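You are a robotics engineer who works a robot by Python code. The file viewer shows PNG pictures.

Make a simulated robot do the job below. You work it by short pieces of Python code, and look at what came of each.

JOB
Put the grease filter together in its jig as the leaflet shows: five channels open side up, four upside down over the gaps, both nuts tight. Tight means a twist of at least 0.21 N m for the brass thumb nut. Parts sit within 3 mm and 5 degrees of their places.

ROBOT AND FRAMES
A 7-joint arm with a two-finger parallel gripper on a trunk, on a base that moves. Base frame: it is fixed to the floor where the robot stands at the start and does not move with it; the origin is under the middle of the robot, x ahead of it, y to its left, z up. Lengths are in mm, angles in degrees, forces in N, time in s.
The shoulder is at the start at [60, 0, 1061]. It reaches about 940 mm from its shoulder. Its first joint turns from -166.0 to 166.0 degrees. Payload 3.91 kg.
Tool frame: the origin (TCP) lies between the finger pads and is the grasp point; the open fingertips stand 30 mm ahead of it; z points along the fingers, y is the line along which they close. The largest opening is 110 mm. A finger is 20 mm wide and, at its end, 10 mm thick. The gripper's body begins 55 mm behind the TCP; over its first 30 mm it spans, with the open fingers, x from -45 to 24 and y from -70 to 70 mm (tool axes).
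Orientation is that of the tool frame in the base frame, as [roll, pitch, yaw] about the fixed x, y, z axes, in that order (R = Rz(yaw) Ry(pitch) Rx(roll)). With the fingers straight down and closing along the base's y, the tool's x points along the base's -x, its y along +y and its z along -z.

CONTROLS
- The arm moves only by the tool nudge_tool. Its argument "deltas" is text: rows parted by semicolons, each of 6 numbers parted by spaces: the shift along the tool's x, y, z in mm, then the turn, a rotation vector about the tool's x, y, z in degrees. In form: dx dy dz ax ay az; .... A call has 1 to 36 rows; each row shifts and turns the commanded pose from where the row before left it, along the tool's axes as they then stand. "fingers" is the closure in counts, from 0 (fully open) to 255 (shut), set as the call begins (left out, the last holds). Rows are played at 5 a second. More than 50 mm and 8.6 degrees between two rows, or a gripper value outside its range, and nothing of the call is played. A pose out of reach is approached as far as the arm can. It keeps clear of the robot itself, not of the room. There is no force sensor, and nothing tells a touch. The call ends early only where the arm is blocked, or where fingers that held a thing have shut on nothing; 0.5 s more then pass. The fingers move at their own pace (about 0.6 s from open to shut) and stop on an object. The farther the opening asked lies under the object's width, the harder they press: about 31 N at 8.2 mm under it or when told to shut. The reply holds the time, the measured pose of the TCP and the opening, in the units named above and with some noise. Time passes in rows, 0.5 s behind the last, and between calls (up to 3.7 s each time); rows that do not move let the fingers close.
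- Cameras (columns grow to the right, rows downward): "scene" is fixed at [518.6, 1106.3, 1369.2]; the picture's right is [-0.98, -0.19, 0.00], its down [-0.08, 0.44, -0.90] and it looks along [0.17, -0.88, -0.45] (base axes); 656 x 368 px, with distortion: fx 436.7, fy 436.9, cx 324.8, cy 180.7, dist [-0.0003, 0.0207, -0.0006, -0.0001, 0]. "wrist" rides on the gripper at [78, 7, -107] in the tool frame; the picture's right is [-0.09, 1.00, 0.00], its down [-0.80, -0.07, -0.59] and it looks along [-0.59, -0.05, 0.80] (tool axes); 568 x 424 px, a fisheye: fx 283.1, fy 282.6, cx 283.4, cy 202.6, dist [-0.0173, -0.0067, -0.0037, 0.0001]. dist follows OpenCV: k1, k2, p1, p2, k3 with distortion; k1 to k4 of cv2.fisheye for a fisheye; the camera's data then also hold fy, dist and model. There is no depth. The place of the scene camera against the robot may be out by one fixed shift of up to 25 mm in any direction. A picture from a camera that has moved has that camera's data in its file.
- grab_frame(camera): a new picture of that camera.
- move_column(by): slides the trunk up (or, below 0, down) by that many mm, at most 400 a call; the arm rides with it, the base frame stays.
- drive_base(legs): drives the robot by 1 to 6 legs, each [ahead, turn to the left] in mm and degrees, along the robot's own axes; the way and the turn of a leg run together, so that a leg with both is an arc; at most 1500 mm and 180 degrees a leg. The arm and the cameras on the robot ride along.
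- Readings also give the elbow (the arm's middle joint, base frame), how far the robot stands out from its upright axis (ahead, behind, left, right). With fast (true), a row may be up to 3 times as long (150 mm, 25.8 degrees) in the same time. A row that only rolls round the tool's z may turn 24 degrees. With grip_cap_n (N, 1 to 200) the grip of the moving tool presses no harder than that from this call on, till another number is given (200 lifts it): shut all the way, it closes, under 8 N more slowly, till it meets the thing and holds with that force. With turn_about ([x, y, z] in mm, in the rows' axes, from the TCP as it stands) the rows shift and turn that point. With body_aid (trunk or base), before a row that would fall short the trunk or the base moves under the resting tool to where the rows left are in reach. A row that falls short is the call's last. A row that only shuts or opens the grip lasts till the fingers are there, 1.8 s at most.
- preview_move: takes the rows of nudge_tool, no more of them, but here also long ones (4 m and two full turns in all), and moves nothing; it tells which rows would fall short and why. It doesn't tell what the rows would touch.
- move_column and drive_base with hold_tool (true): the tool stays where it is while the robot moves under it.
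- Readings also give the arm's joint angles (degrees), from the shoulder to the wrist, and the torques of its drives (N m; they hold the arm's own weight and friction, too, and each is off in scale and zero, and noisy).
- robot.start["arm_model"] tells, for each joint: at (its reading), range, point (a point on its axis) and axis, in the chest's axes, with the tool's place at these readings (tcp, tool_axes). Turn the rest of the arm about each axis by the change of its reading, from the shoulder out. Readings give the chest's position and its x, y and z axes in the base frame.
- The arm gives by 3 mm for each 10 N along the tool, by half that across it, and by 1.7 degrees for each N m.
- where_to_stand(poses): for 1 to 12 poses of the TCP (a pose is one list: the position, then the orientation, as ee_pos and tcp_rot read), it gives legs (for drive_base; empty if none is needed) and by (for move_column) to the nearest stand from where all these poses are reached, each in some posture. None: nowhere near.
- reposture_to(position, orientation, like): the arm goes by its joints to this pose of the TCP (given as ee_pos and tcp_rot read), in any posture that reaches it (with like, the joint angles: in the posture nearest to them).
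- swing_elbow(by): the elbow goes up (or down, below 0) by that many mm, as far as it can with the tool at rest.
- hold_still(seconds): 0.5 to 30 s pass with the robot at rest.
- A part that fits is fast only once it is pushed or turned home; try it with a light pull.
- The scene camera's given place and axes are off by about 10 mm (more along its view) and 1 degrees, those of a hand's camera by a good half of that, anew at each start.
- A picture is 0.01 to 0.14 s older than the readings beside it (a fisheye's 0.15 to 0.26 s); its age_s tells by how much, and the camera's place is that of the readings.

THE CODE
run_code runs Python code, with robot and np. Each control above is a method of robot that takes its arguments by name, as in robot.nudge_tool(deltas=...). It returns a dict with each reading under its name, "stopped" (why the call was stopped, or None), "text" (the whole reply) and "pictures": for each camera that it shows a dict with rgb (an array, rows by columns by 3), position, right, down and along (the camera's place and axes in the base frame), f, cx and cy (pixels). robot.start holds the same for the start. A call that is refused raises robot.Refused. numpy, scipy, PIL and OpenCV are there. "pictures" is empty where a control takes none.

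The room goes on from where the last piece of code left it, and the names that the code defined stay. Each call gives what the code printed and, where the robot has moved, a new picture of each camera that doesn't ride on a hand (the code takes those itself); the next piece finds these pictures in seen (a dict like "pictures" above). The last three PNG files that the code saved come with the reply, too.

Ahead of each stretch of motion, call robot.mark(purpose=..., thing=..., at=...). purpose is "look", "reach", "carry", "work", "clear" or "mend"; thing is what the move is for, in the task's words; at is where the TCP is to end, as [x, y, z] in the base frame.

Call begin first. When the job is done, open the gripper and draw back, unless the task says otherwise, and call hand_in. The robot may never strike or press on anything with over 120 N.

Request:
begin()

```text
The code runs in /workdir/runs/start0.
clock: 0.0
ee_pos: [292.0, -202.0, 1125.3]
tcp_rot: [179.9, 0.0, 179.9]
width: 110.1
joint angles: [18.5, -10.1, -19.8, 124.2, -3.8, 65.4, -36.4]
joint torques: [0.14, -5.91, 1.45, -8.68, 0.13, 0.11, 0.04]
elbow: [24.2, 0.4, 1440.7]
trunk travel left (down, up): [-506.0, 104.0]
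robot x, y, heading: [0.5, -4.8, -0.2]
stands out: [349.0, 250.0, 258.0, 272.0]
chest position: [-0.3, 0.3, 1061.7]
chest axes: [[1.0, 0.0, 0.0], [0.0, 1.0, 0.0], [0.0, 0.0, 1.0]]
at 0 s; pictures: scene
```

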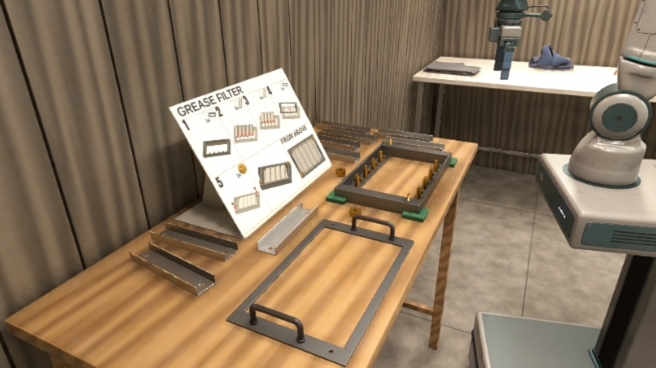

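```python
from PIL import Image
import cv2
print(robot.start.keys())
print(robot.start['arm_model'])
s=robot.grab_frame(camera='scene'); w=robot.grab_frame(camera='wrist')
print(w['text'])
for r in (s,w):
    for k,p in r['pictures'].items():
        print(k,{a:b for a,b in p.items() if a!='rgb'})
        im=Image.fromarray(p['rgb']); im=im.resize((im.width*3,im.height*3),Image.LANCZOS); im.save(k+'.png')
```

```text
dict_keys(['stopped', 'text', 'clock', 'ee_pos', 'tcp_rot', 'width', 'joint angles', 'joint torques', 'elbow', 'trunk travel left (down, up)', 'robot x, y, heading', 'stands out', 'chest position', 'chest axes', 'pictures', 'arm_model'])
{'at': [18.52, -10.12, -19.75, 124.19, -3.77, 65.38, -36.43], 'range': [[-164.0, 164.0], [-84.0, 118.0], [-147.0, 147.0], [2.0, 147.0], [-164.0, 164.0], [-115.0, 115.0], [-172.0, 172.0]], 'point': [[60.0, 0.0, -159.9], [60.0, 0.0, 0.1], [41.0, 6.3, 112.3], [25.8, -2.1, 380.4], [118.9, -73.8, 368.1], [293.1, -202.3, 269.0], [293.1, -202.4, 199.0]], 'axis': [[0.0, 0.0, -1.0], [0.3176, 0.9482, 0.0], [-0.1666, 0.0558, 0.9844], [0.6144, 0.7868, 0.0594], [0.7316, -0.5399, -0.4163], [0.5936, 0.8047, -0.0004], [0.0, -0.0005, -1.0]], 'slides': [False, False, False, False, False, False, False], 'tcp': [293.1, -202.4, 64.0], 'tool_axes': [[-1.0, -0.0003, 0.0], [-0.0003, 1.0, -0.0005], [0.0, -0.0005, -1.0]]}
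taken
scene {'position': array([ 518.6, 1106.3, 1369.2]), 'right': array([-0.9817, -0.1906,  0.    ]), 'down': array([-0.0849,  0.4372, -0.8954]), 'along': array([ 0.1706, -0.879 , -0.4453]), 'f': 436.7, 'cx': 324.8, 'cy': 180.7, 'fy': 436.9, 'dist': array([-0.0003,  0.0207, -0.0006, -0.0001,  0.    ]), 'model': 'radial', 'age_s': 0.078}
wrist {'position': array([ 215.7, -196.2, 1233.3]), 'right': array([ 8.700e-02,  9.962e-01, -2.000e-04]), 'down': array([ 0.8011, -0.0699,  0.5945]), 'along': array([ 0.5921, -0.0519, -0.8042]), 'f': 283.1, 'cx': 283.4, 'cy': 202.6, 'fy': 282.6, 'dist': array([-0.0173, -0.0067, -0.0037,  0.0001]), 'model': 'fisheye', 'age_s': 0.199}
at 0 s; pictures: scene.png, wrist.png
```

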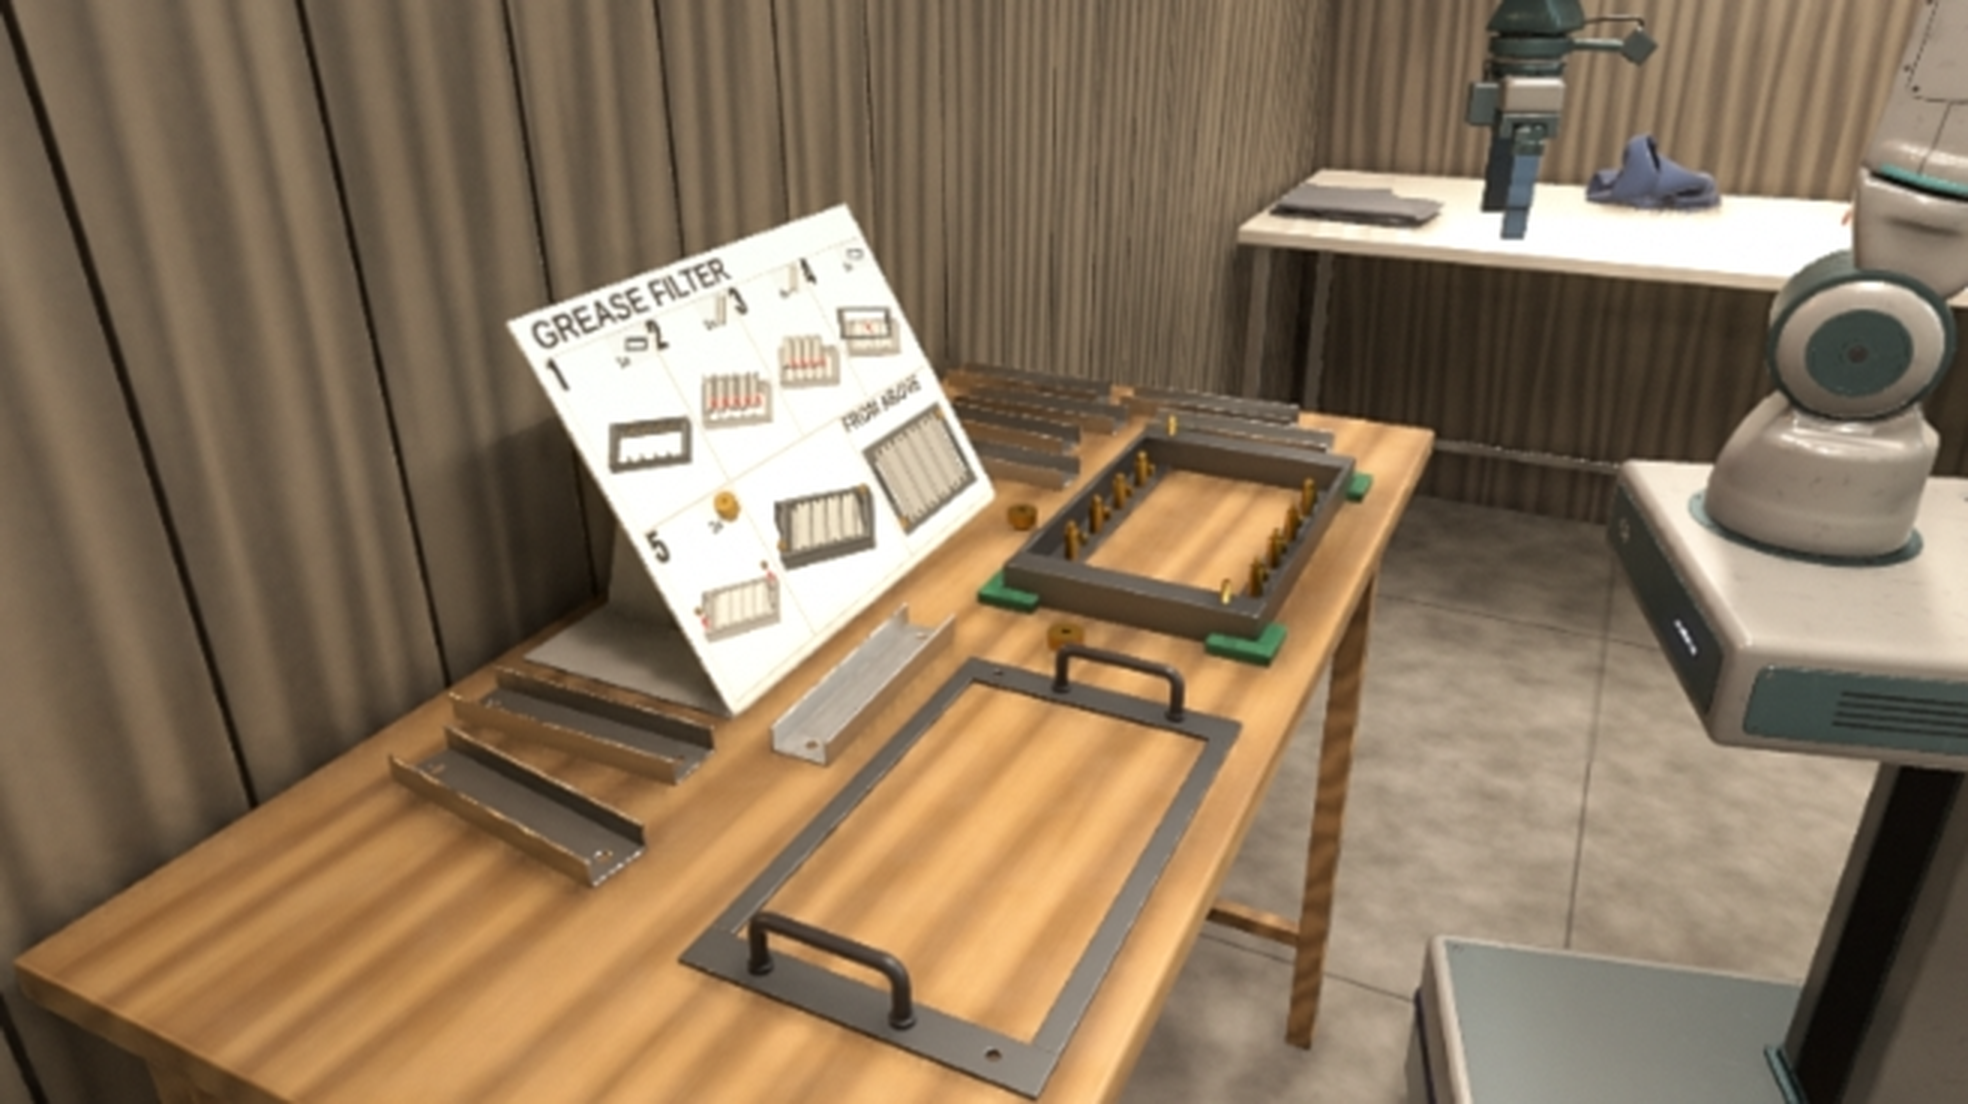

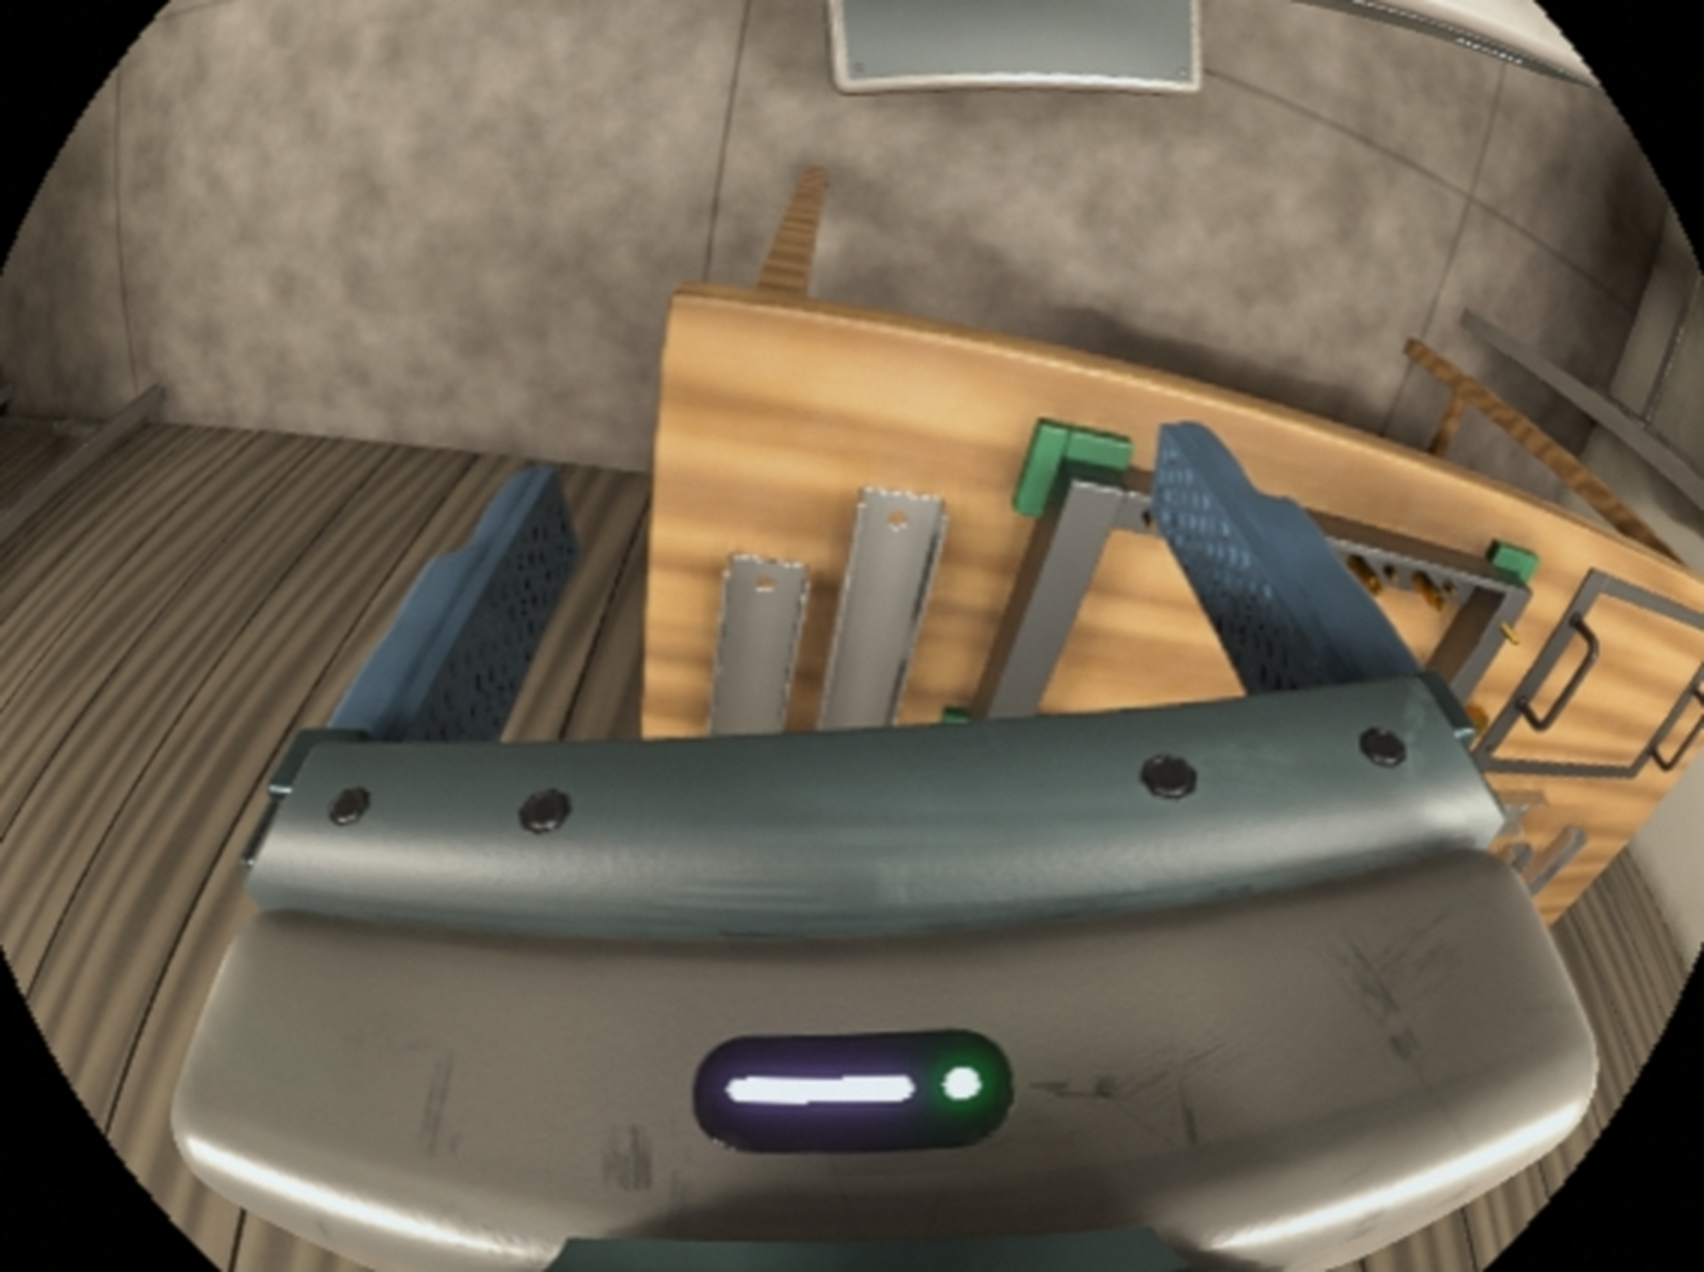

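```python
from scipy.spatial.transform import Rotation as Rot
def grab(cam,n=8):
    ps=[robot.grab_frame(camera=cam)['pictures'][cam] for _ in range(n)]
    p=dict(ps[-1]); p['rgb']=np.mean([q['rgb'].astype(np.float32) for q in ps],0)
    for k in ('position','right','down','along'):
        p[k]=np.mean([q[k] for q in ps],0)
    return p
def crop(p,x0,y0,x1,y1,sc,name,grid=False,gamma=1.0):
    a=np.clip(p['rgb'][y0:y1,x0:x1],0,255)
    a=255*(a/255.)**gamma
    a=cv2.resize(a.astype(np.float32),None,fx=sc,fy=sc,interpolation=cv2.INTER_CUBIC)
    a=np.ascontiguousarray(np.clip(a,0,255).astype(np.uint8))
    if grid:
        for x in range((x0//grid+1)*grid,x1,grid):
            X=int((x-x0+.5)*sc); cv2.line(a,(X,0),(X,8),(255,255,0),1); cv2.putText(a,str(x),(X-12,20),0,0.4,(255,255,0),1)
        for y in range((y0//grid+1)*grid,y1,grid):
            Y=int((y-y0+.5)*sc); cv2.line(a,(0,Y),(8,Y),(255,255,0),1); cv2.putText(a,str(y),(10,Y+4),0,0.4,(255,255,0),1)
    Image.fromarray(a).save(name); return a
S0=grab('scene',12); W0=grab('wrist',12)
crop(S0,160,60,340,245,7,'a.png',20)
crop(S0,305,110,485,230,9,'b.png',20)
crop(S0,115,190,335,310,8,'c.png',20)
print(robot.grab_frame(camera='scene').keys())
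print(W0['position'])
```

```text
dict_keys(['stopped', 'text', 'taken', 'pictures'])
[ 215.7 -196.2 1233.3]
at 0 s; pictures: a.png, b.png, c.png
```

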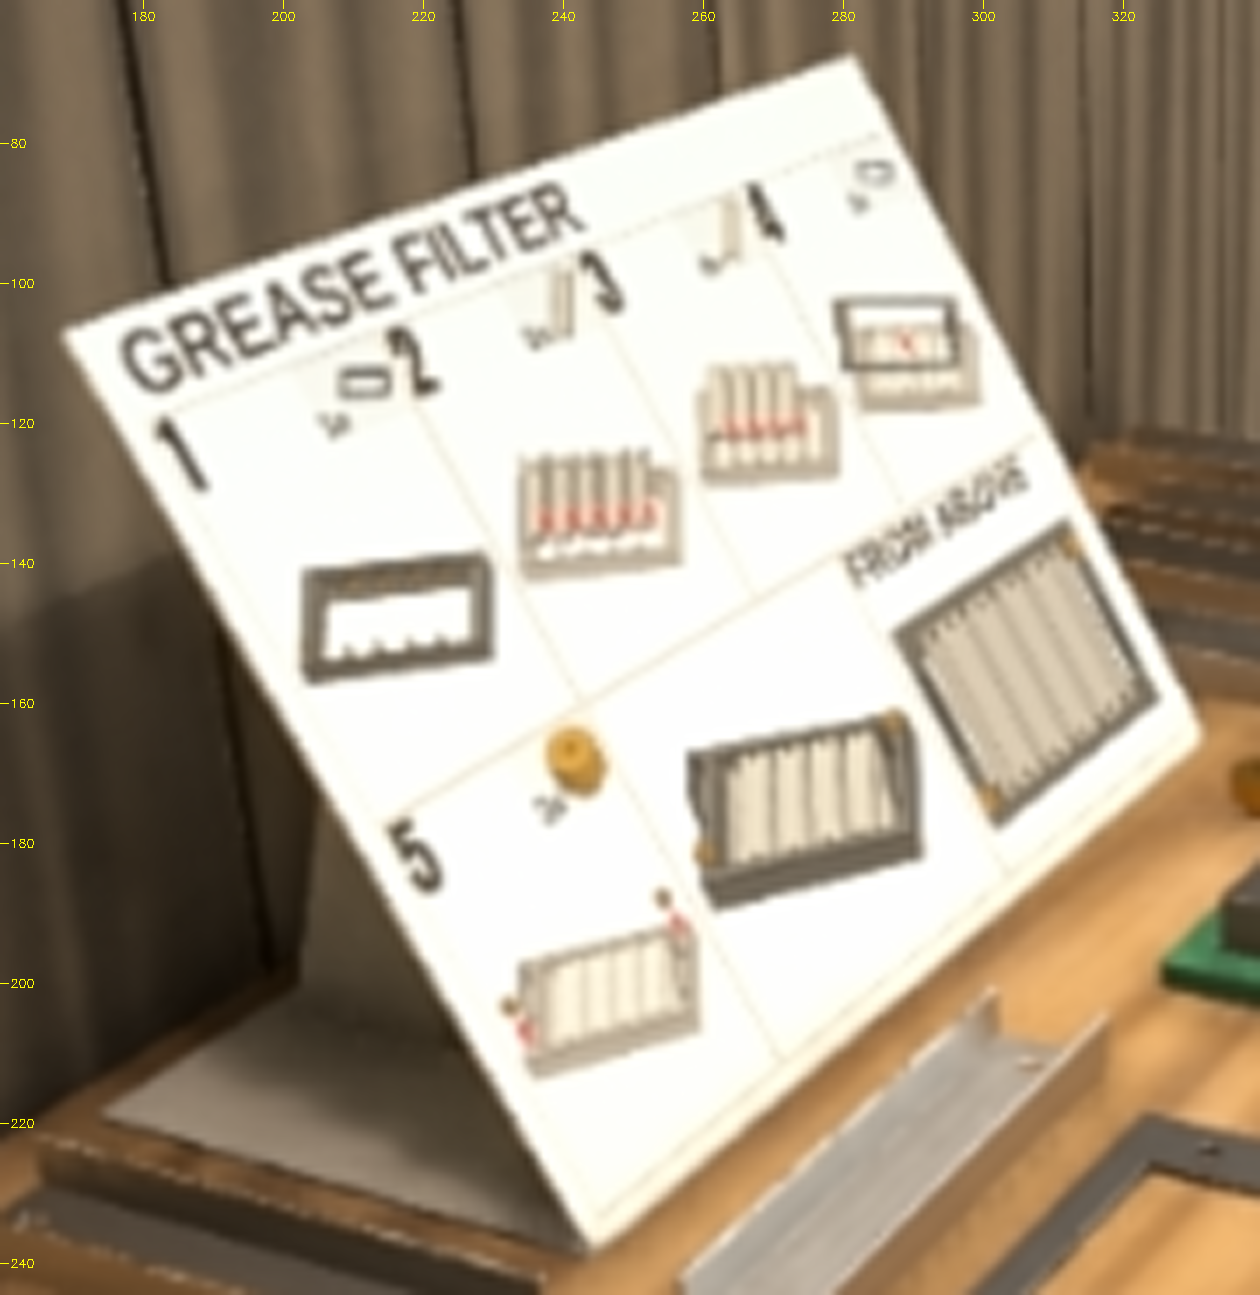

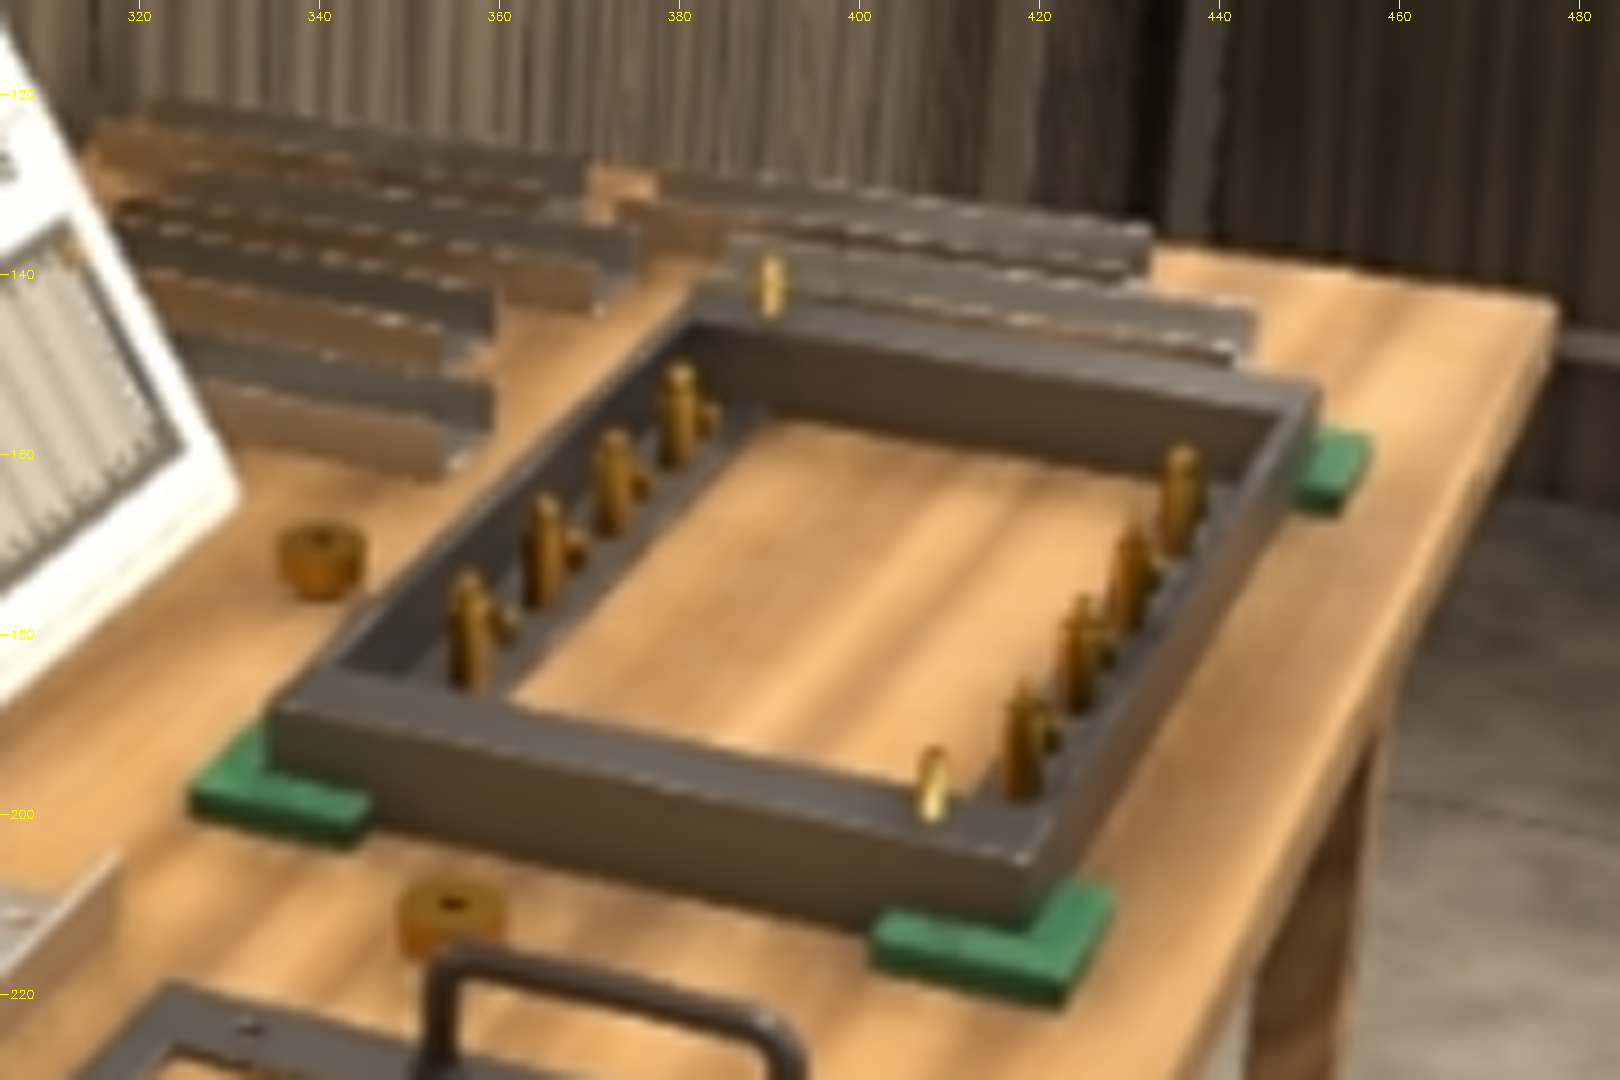

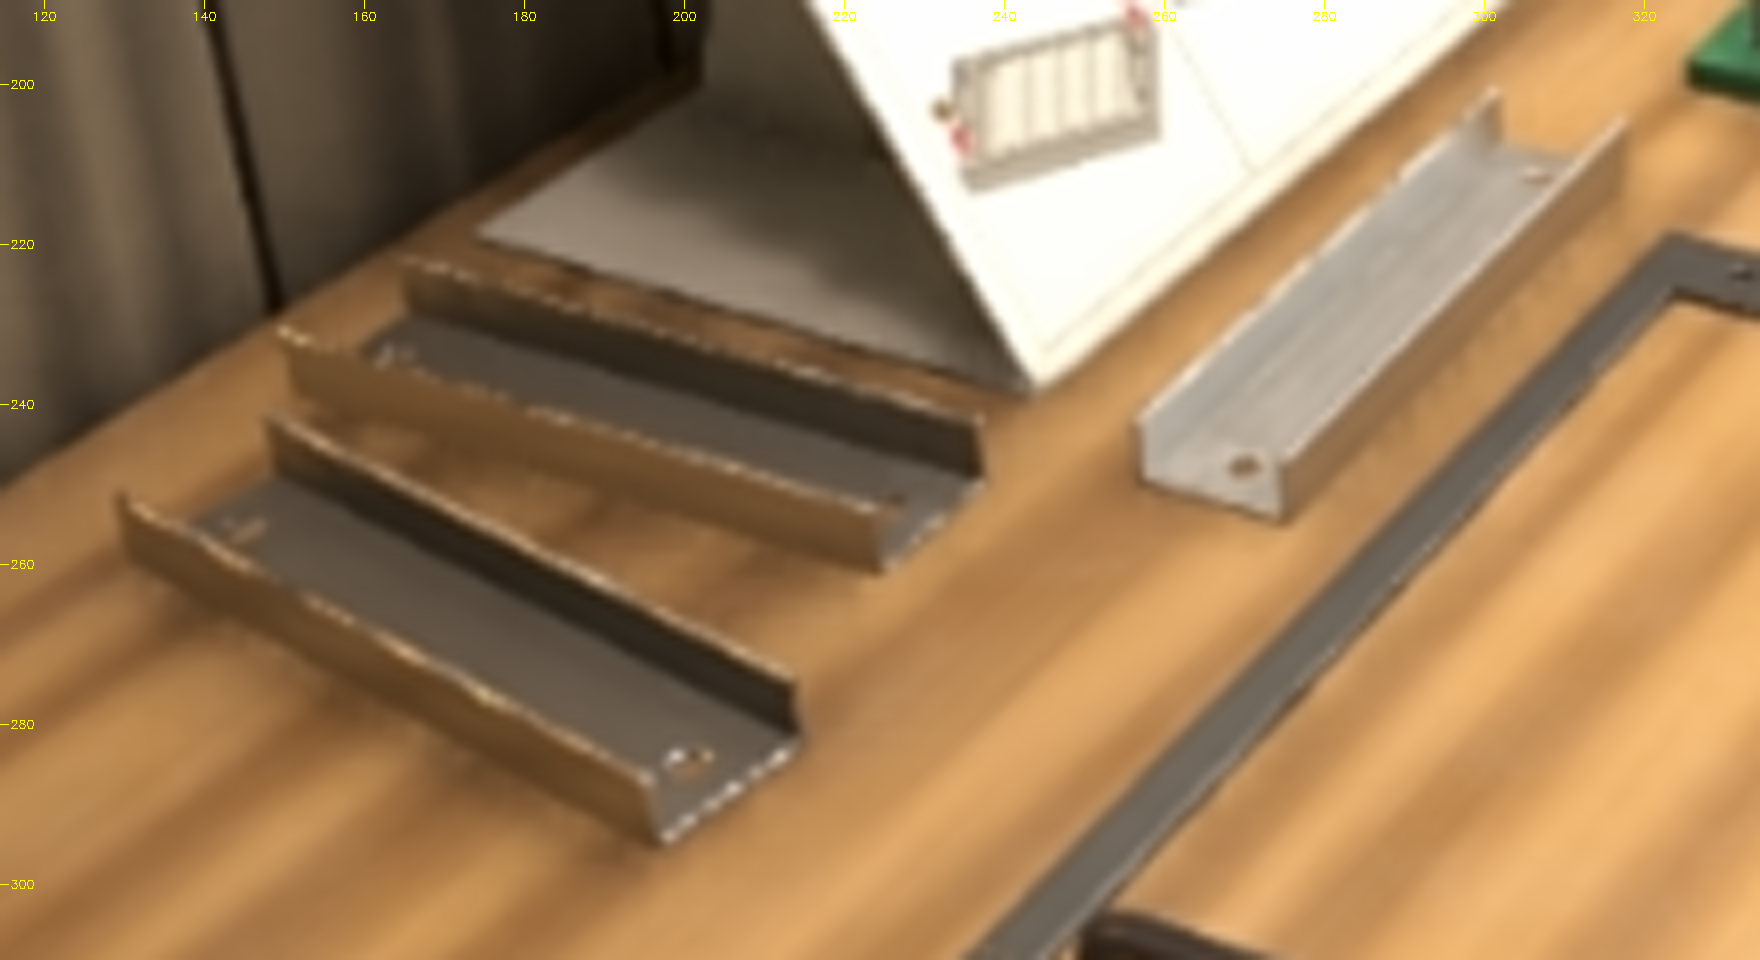

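```python
def Rc(p):
    M=np.array([p['right'],p['down'],p['along']]).T
    u,_,vt=np.linalg.svd(M); return u@vt
def Kc(p): return np.array([[p['f'],0,p['cx']],[0,p['fy'],p['cy']],[0,0,1.]])
def ray(p,uv):
    uv=np.array(uv,float).reshape(-1,2)
    if p['model']=='fisheye':
        x=(uv[:,0]-p['cx'])/p['f']; y=(uv[:,1]-p['cy'])/p['fy']; td=np.hypot(x,y); th=td.copy(); k=p['dist']
        for _ in range(20): th=td/(1+k[0]*th**2+k[1]*th**4+k[2]*th**6+k[3]*th**8)
        s=np.sin(th)/np.maximum(td,1e-9); d=np.c_[x*s,y*s,np.cos(th)]
    else:
        n=cv2.undistortPoints(uv.reshape(-1,1,2),Kc(p),p['dist']).reshape(-1,2); d=np.c_[n,np.ones(len(n))]; d/=np.linalg.norm(d,axis=1)[:,None]
    return d@Rc(p).T
def proj(p,X):
    X=np.array(X,float).reshape(-1,3); c=(X-p['position'])@Rc(p)
    if p['model']=='fisheye':
        r=np.hypot(c[:,0],c[:,1]); th=np.arctan2(r,c[:,2]); k=p['dist']; td=th*(1+k[0]*th**2+k[1]*th**4+k[2]*th**6+k[3]*th**8)
        s=td/np.maximum(r,1e-9); return np.c_[c[:,0]*s*p['f']+p['cx'],c[:,1]*s*p['fy']+p['cy']]
    x=c[:,0]/c[:,2]; y=c[:,1]/c[:,2]; k1,k2,p1,p2,k3=p['dist']; r2=x*x+y*y; g=1+k1*r2+k2*r2*r2+k3*r2**3
    return np.c_[(x*g+2*p1*x*y+p2*(r2+2*x*x))*p['f']+p['cx'],(y*g+p1*(r2+2*y*y)+2*p2*x*y)*p['fy']+p['cy']]
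def onz(p,uv,z):
    d=ray(p,uv); t=(z-p['position'][2])/d[:,2]; return p['position']+d*t[:,None]
def tri(obs):
    A=np.zeros((3,3)); b=np.zeros(3)
    for p,uv in obs:
        d=ray(p,uv)[0]; M=np.eye(3)-np.outer(d,d); A+=M; b+=M@p['position']
    X=np.linalg.solve(A,b)
    return X,[np.linalg.norm(np.cross(X-p['position'],ray(p,uv)[0])) for p,uv in obs]
np.set_printoptions(precision=2,suppress=True,linewidth=160)
crop(W0,210,85,400,250,8,'a.png',10)
crop(W0,420,150,568,320,8,'b.png',10)
crop(S0,215,200,425,368,8,'c.png',10)
```

```text
at 0 s; pictures: a.png, b.png, c.png
```

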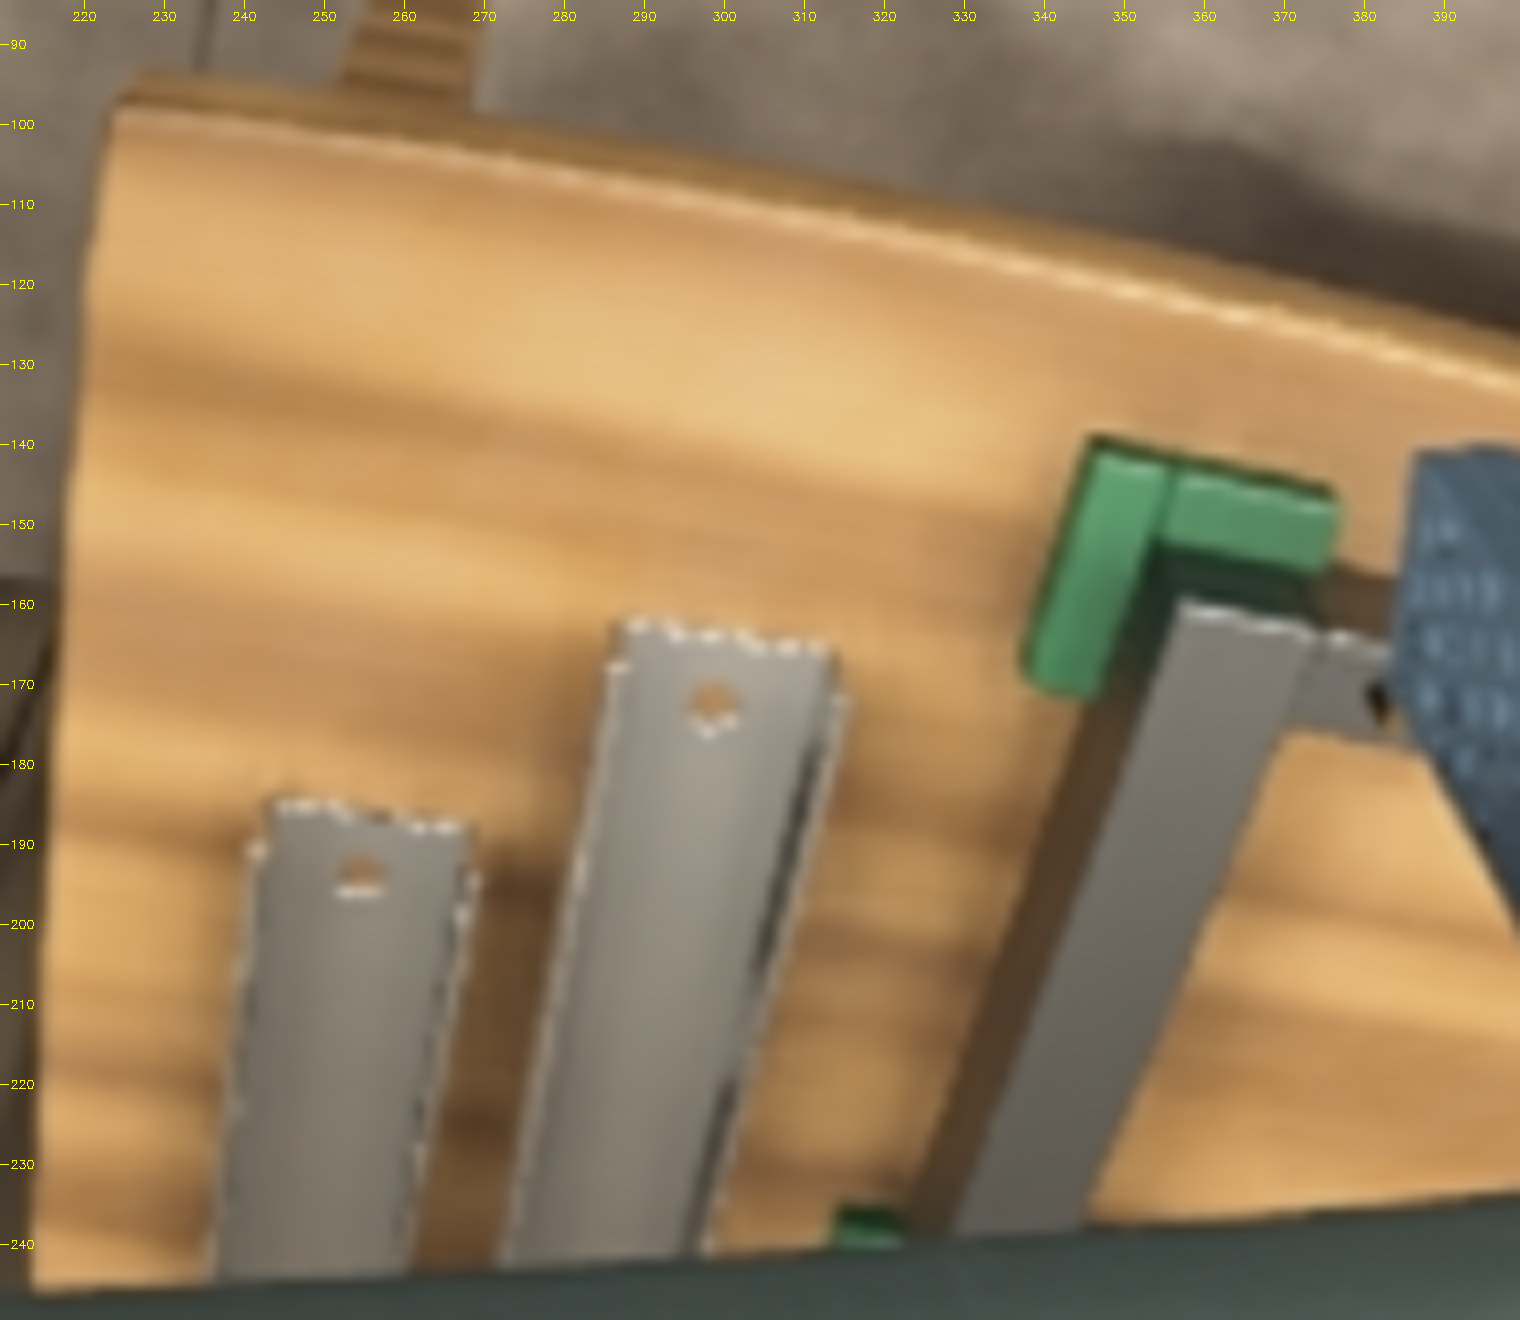

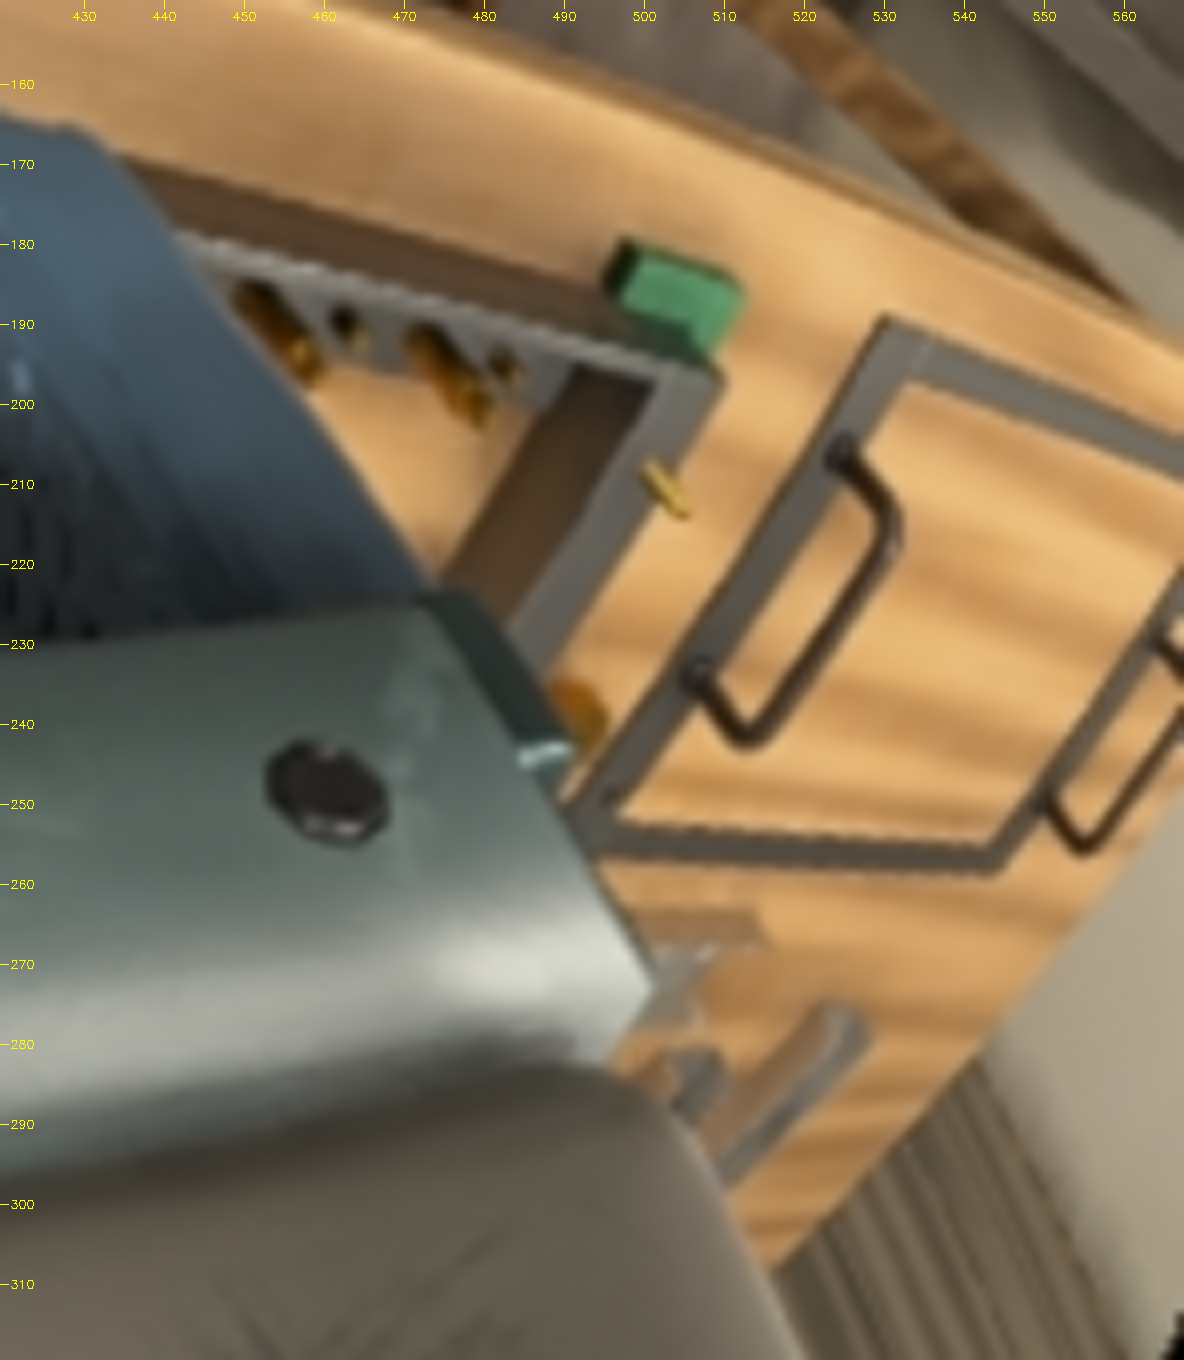

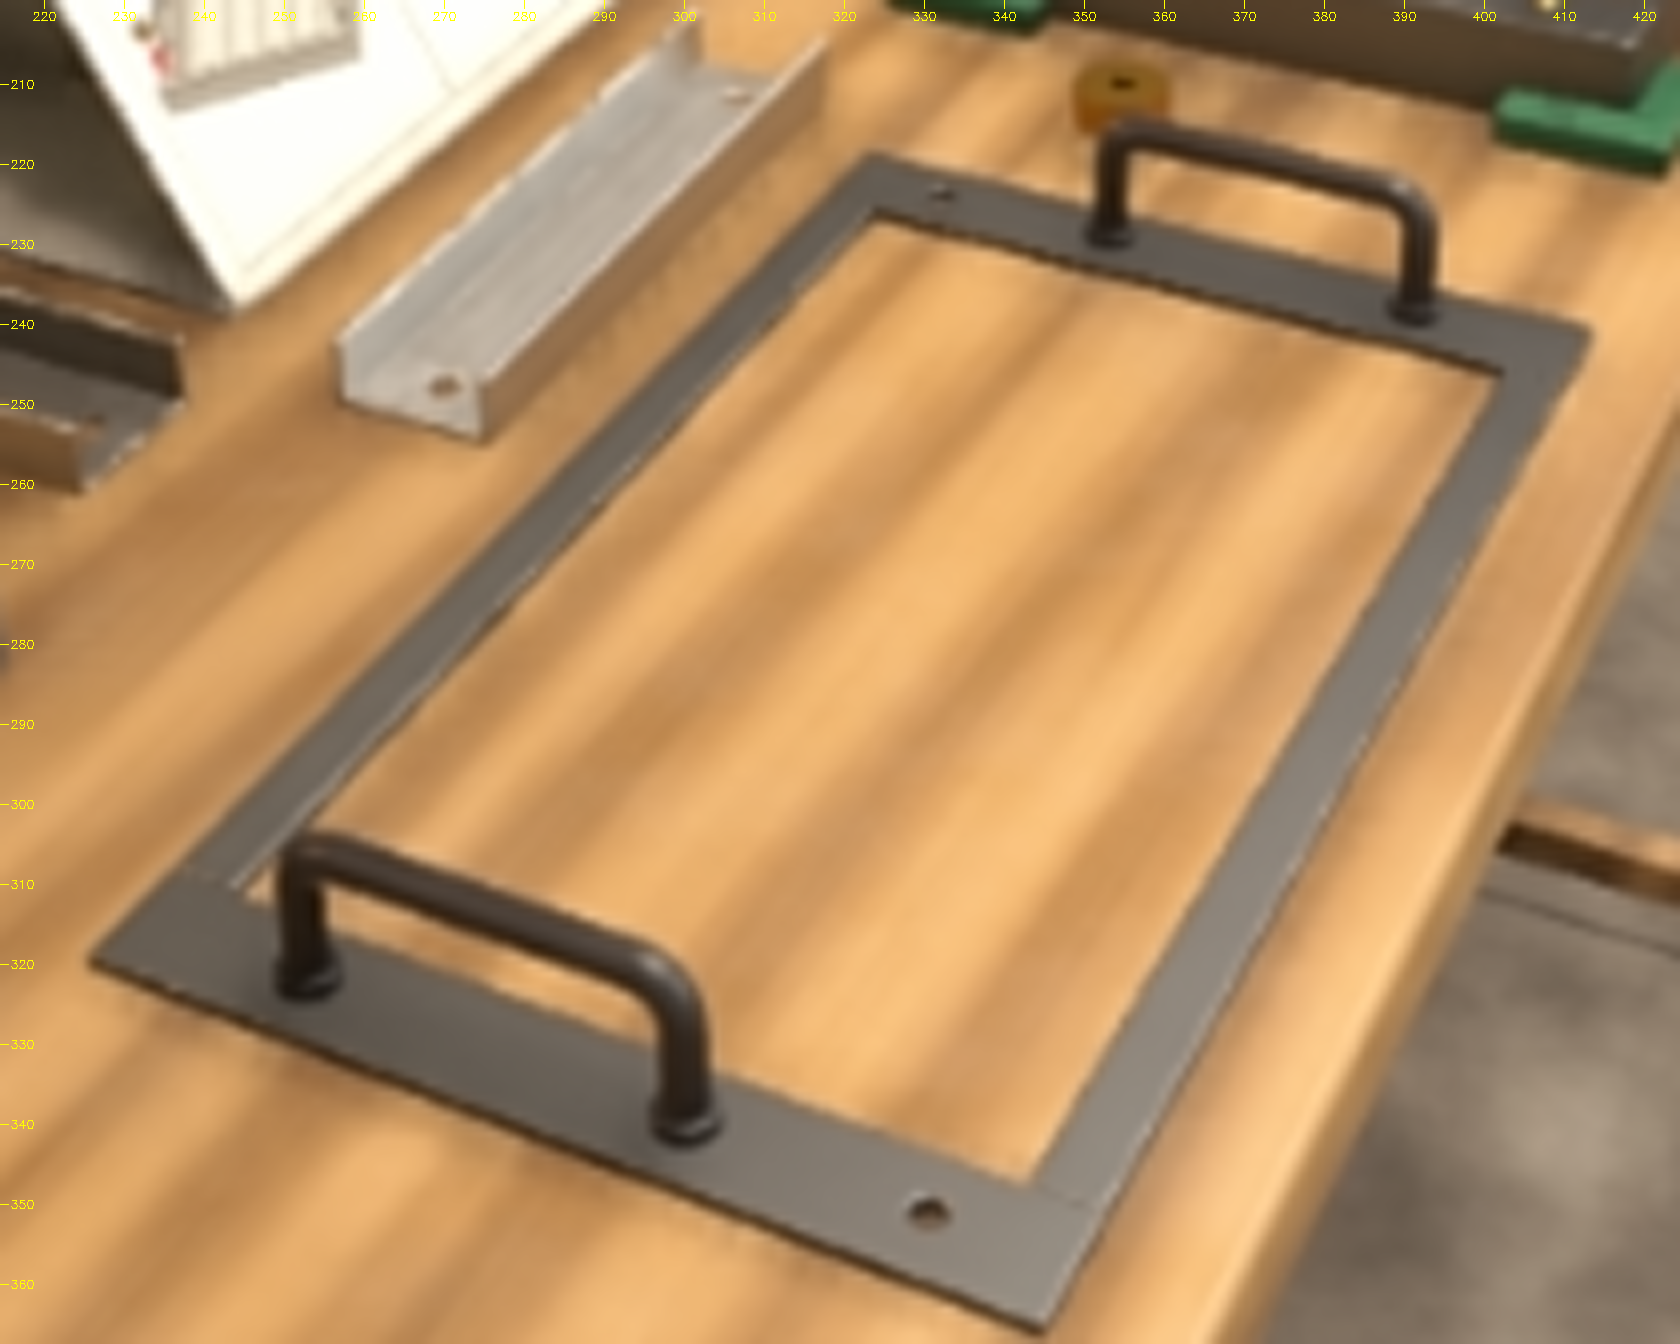

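```python
pairs={'table corner':((477.3,143.3),(223.5,98.3)),
'frame top near-right':((451,152.3),(356.7,159.8)),
'frame top near-left':((418.8,205.5),(510,196.3)),
'stud L top':((408.2,192.6),(505,213.8)),
'stud L base':((408.1,200),(501,208)),
'lid c near right':((413.5,240.6),(530,189)),
'lid far left':((225.5,319.5),(544,258.7)),
'lid handle base':((391,238),(524.5,206)),
'lid handle base2':((353.1,228.5),(506.7,233.7)),
'lid handle base3':((253,321),(550.3,249.5)),
'green':((457,157.7),(346.5,141.3)),
'pin':((418.7,185),(480.2,202.5)),
'pin2':((425,175.7),(459.5,197.5)),
}
for k,(a,b) in pairs.items(): print(k,*tri([(S0,a),(W0,b)]))
```

```text
table corner [ 297.42 -283.62  852.53] [np.float64(12.35521418291982), np.float64(12.355214182919713)]
frame top near-right [ 392.96 -107.33  886.67] [np.float64(11.020726296456205), np.float64(11.020726296456202)]
frame top near-left [482.73 225.29 886.21] [np.float64(9.974064162404005), np.float64(9.974064162404012)]
stud L top [507.85 205.55 906.8 ] [np.float64(9.839215623950222), np.float64(9.83921562395032)]
stud L base [507.11 207.16 888.75] [np.float64(10.431135904316163), np.float64(10.431135904316227)]
lid c near right [490.91 326.68 857.75] [np.float64(9.866800485858242), np.float64(9.866800485858073)]
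lid far left [786.04 607.72 853.96] [np.float64(8.009141207685534), np.float64(8.009141207685758)]
lid handle base [536.68 328.15 859.88] [np.float64(9.580254994368513), np.float64(9.580254994368326)]
lid handle base2 [618.41 305.08 859.55] [np.float64(9.084916350028738), np.float64(9.084916350028594)]
lid handle base3 [739.6  606.25 857.8 ] [np.float64(8.20759715897557), np.float64(8.207597158975625)]
green [ 373.16 -118.27  866.21] [np.float64(11.096613334530293), np.float64(11.096613334530241)]
pin [483.78 135.92 893.88] [np.float64(10.338453853864218), np.float64(10.338453853864106)]
pin2 [468.22  81.35 894.38] [np.float64(10.256962034591997), np.float64(10.256962034591979)]
at 0 s; pictures: none, as the robot has not moved
```

```python
def Rt(rpy): return Rot.from_euler('xyz',rpy,degrees=True).as_matrix()
P0=np.array(robot.start['ee_pos']); R0=Rt(robot.start['tcp_rot'])
tips=np.array([[sx*10,sy*y,30] for sy in(-1,1) for y in (55,65) for sx in (1,-1)],float)
print(np.c_[tips,proj(W0,P0+tips@R0.T),proj(S0,P0+tips@R0.T)])
print(R0.T@(W0['position']-P0), R0.T@Rc(W0))
crop(W0,100,140,210,260,9,'a.png',10,0.7)
crop(W0,375,125,485,245,9,'b.png',10,0.7)
crop(S0,475,0,565,90,12,'c.png',10,0.7)
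```

```text
[[ 10.   -55.    30.   187.41 159.15 492.9   67.69]
 [-10.   -55.    30.   195.76 188.1  485.75  67.42]
 [ 10.   -65.    30.   171.95 161.09 492.41  66.98]
 [-10.   -65.    30.   180.95 189.43 485.31  66.72]
 [ 10.    55.    30.   382.46 144.55 498.83  76.16]
 [-10.    55.    30.   379.41 175.17 491.08  75.85]
 [ 10.    65.    30.   398.83 144.15 499.42  77.  ]
 [-10.    65.    30.   394.94 174.37 491.6   76.68]]
[  76.31    5.86 -107.99] [[-0.09 -0.8  -0.59]
 [ 1.   -0.07 -0.05]
 [ 0.   -0.59  0.8 ]]
at 0 s; pictures: a.png, b.png, c.png
```

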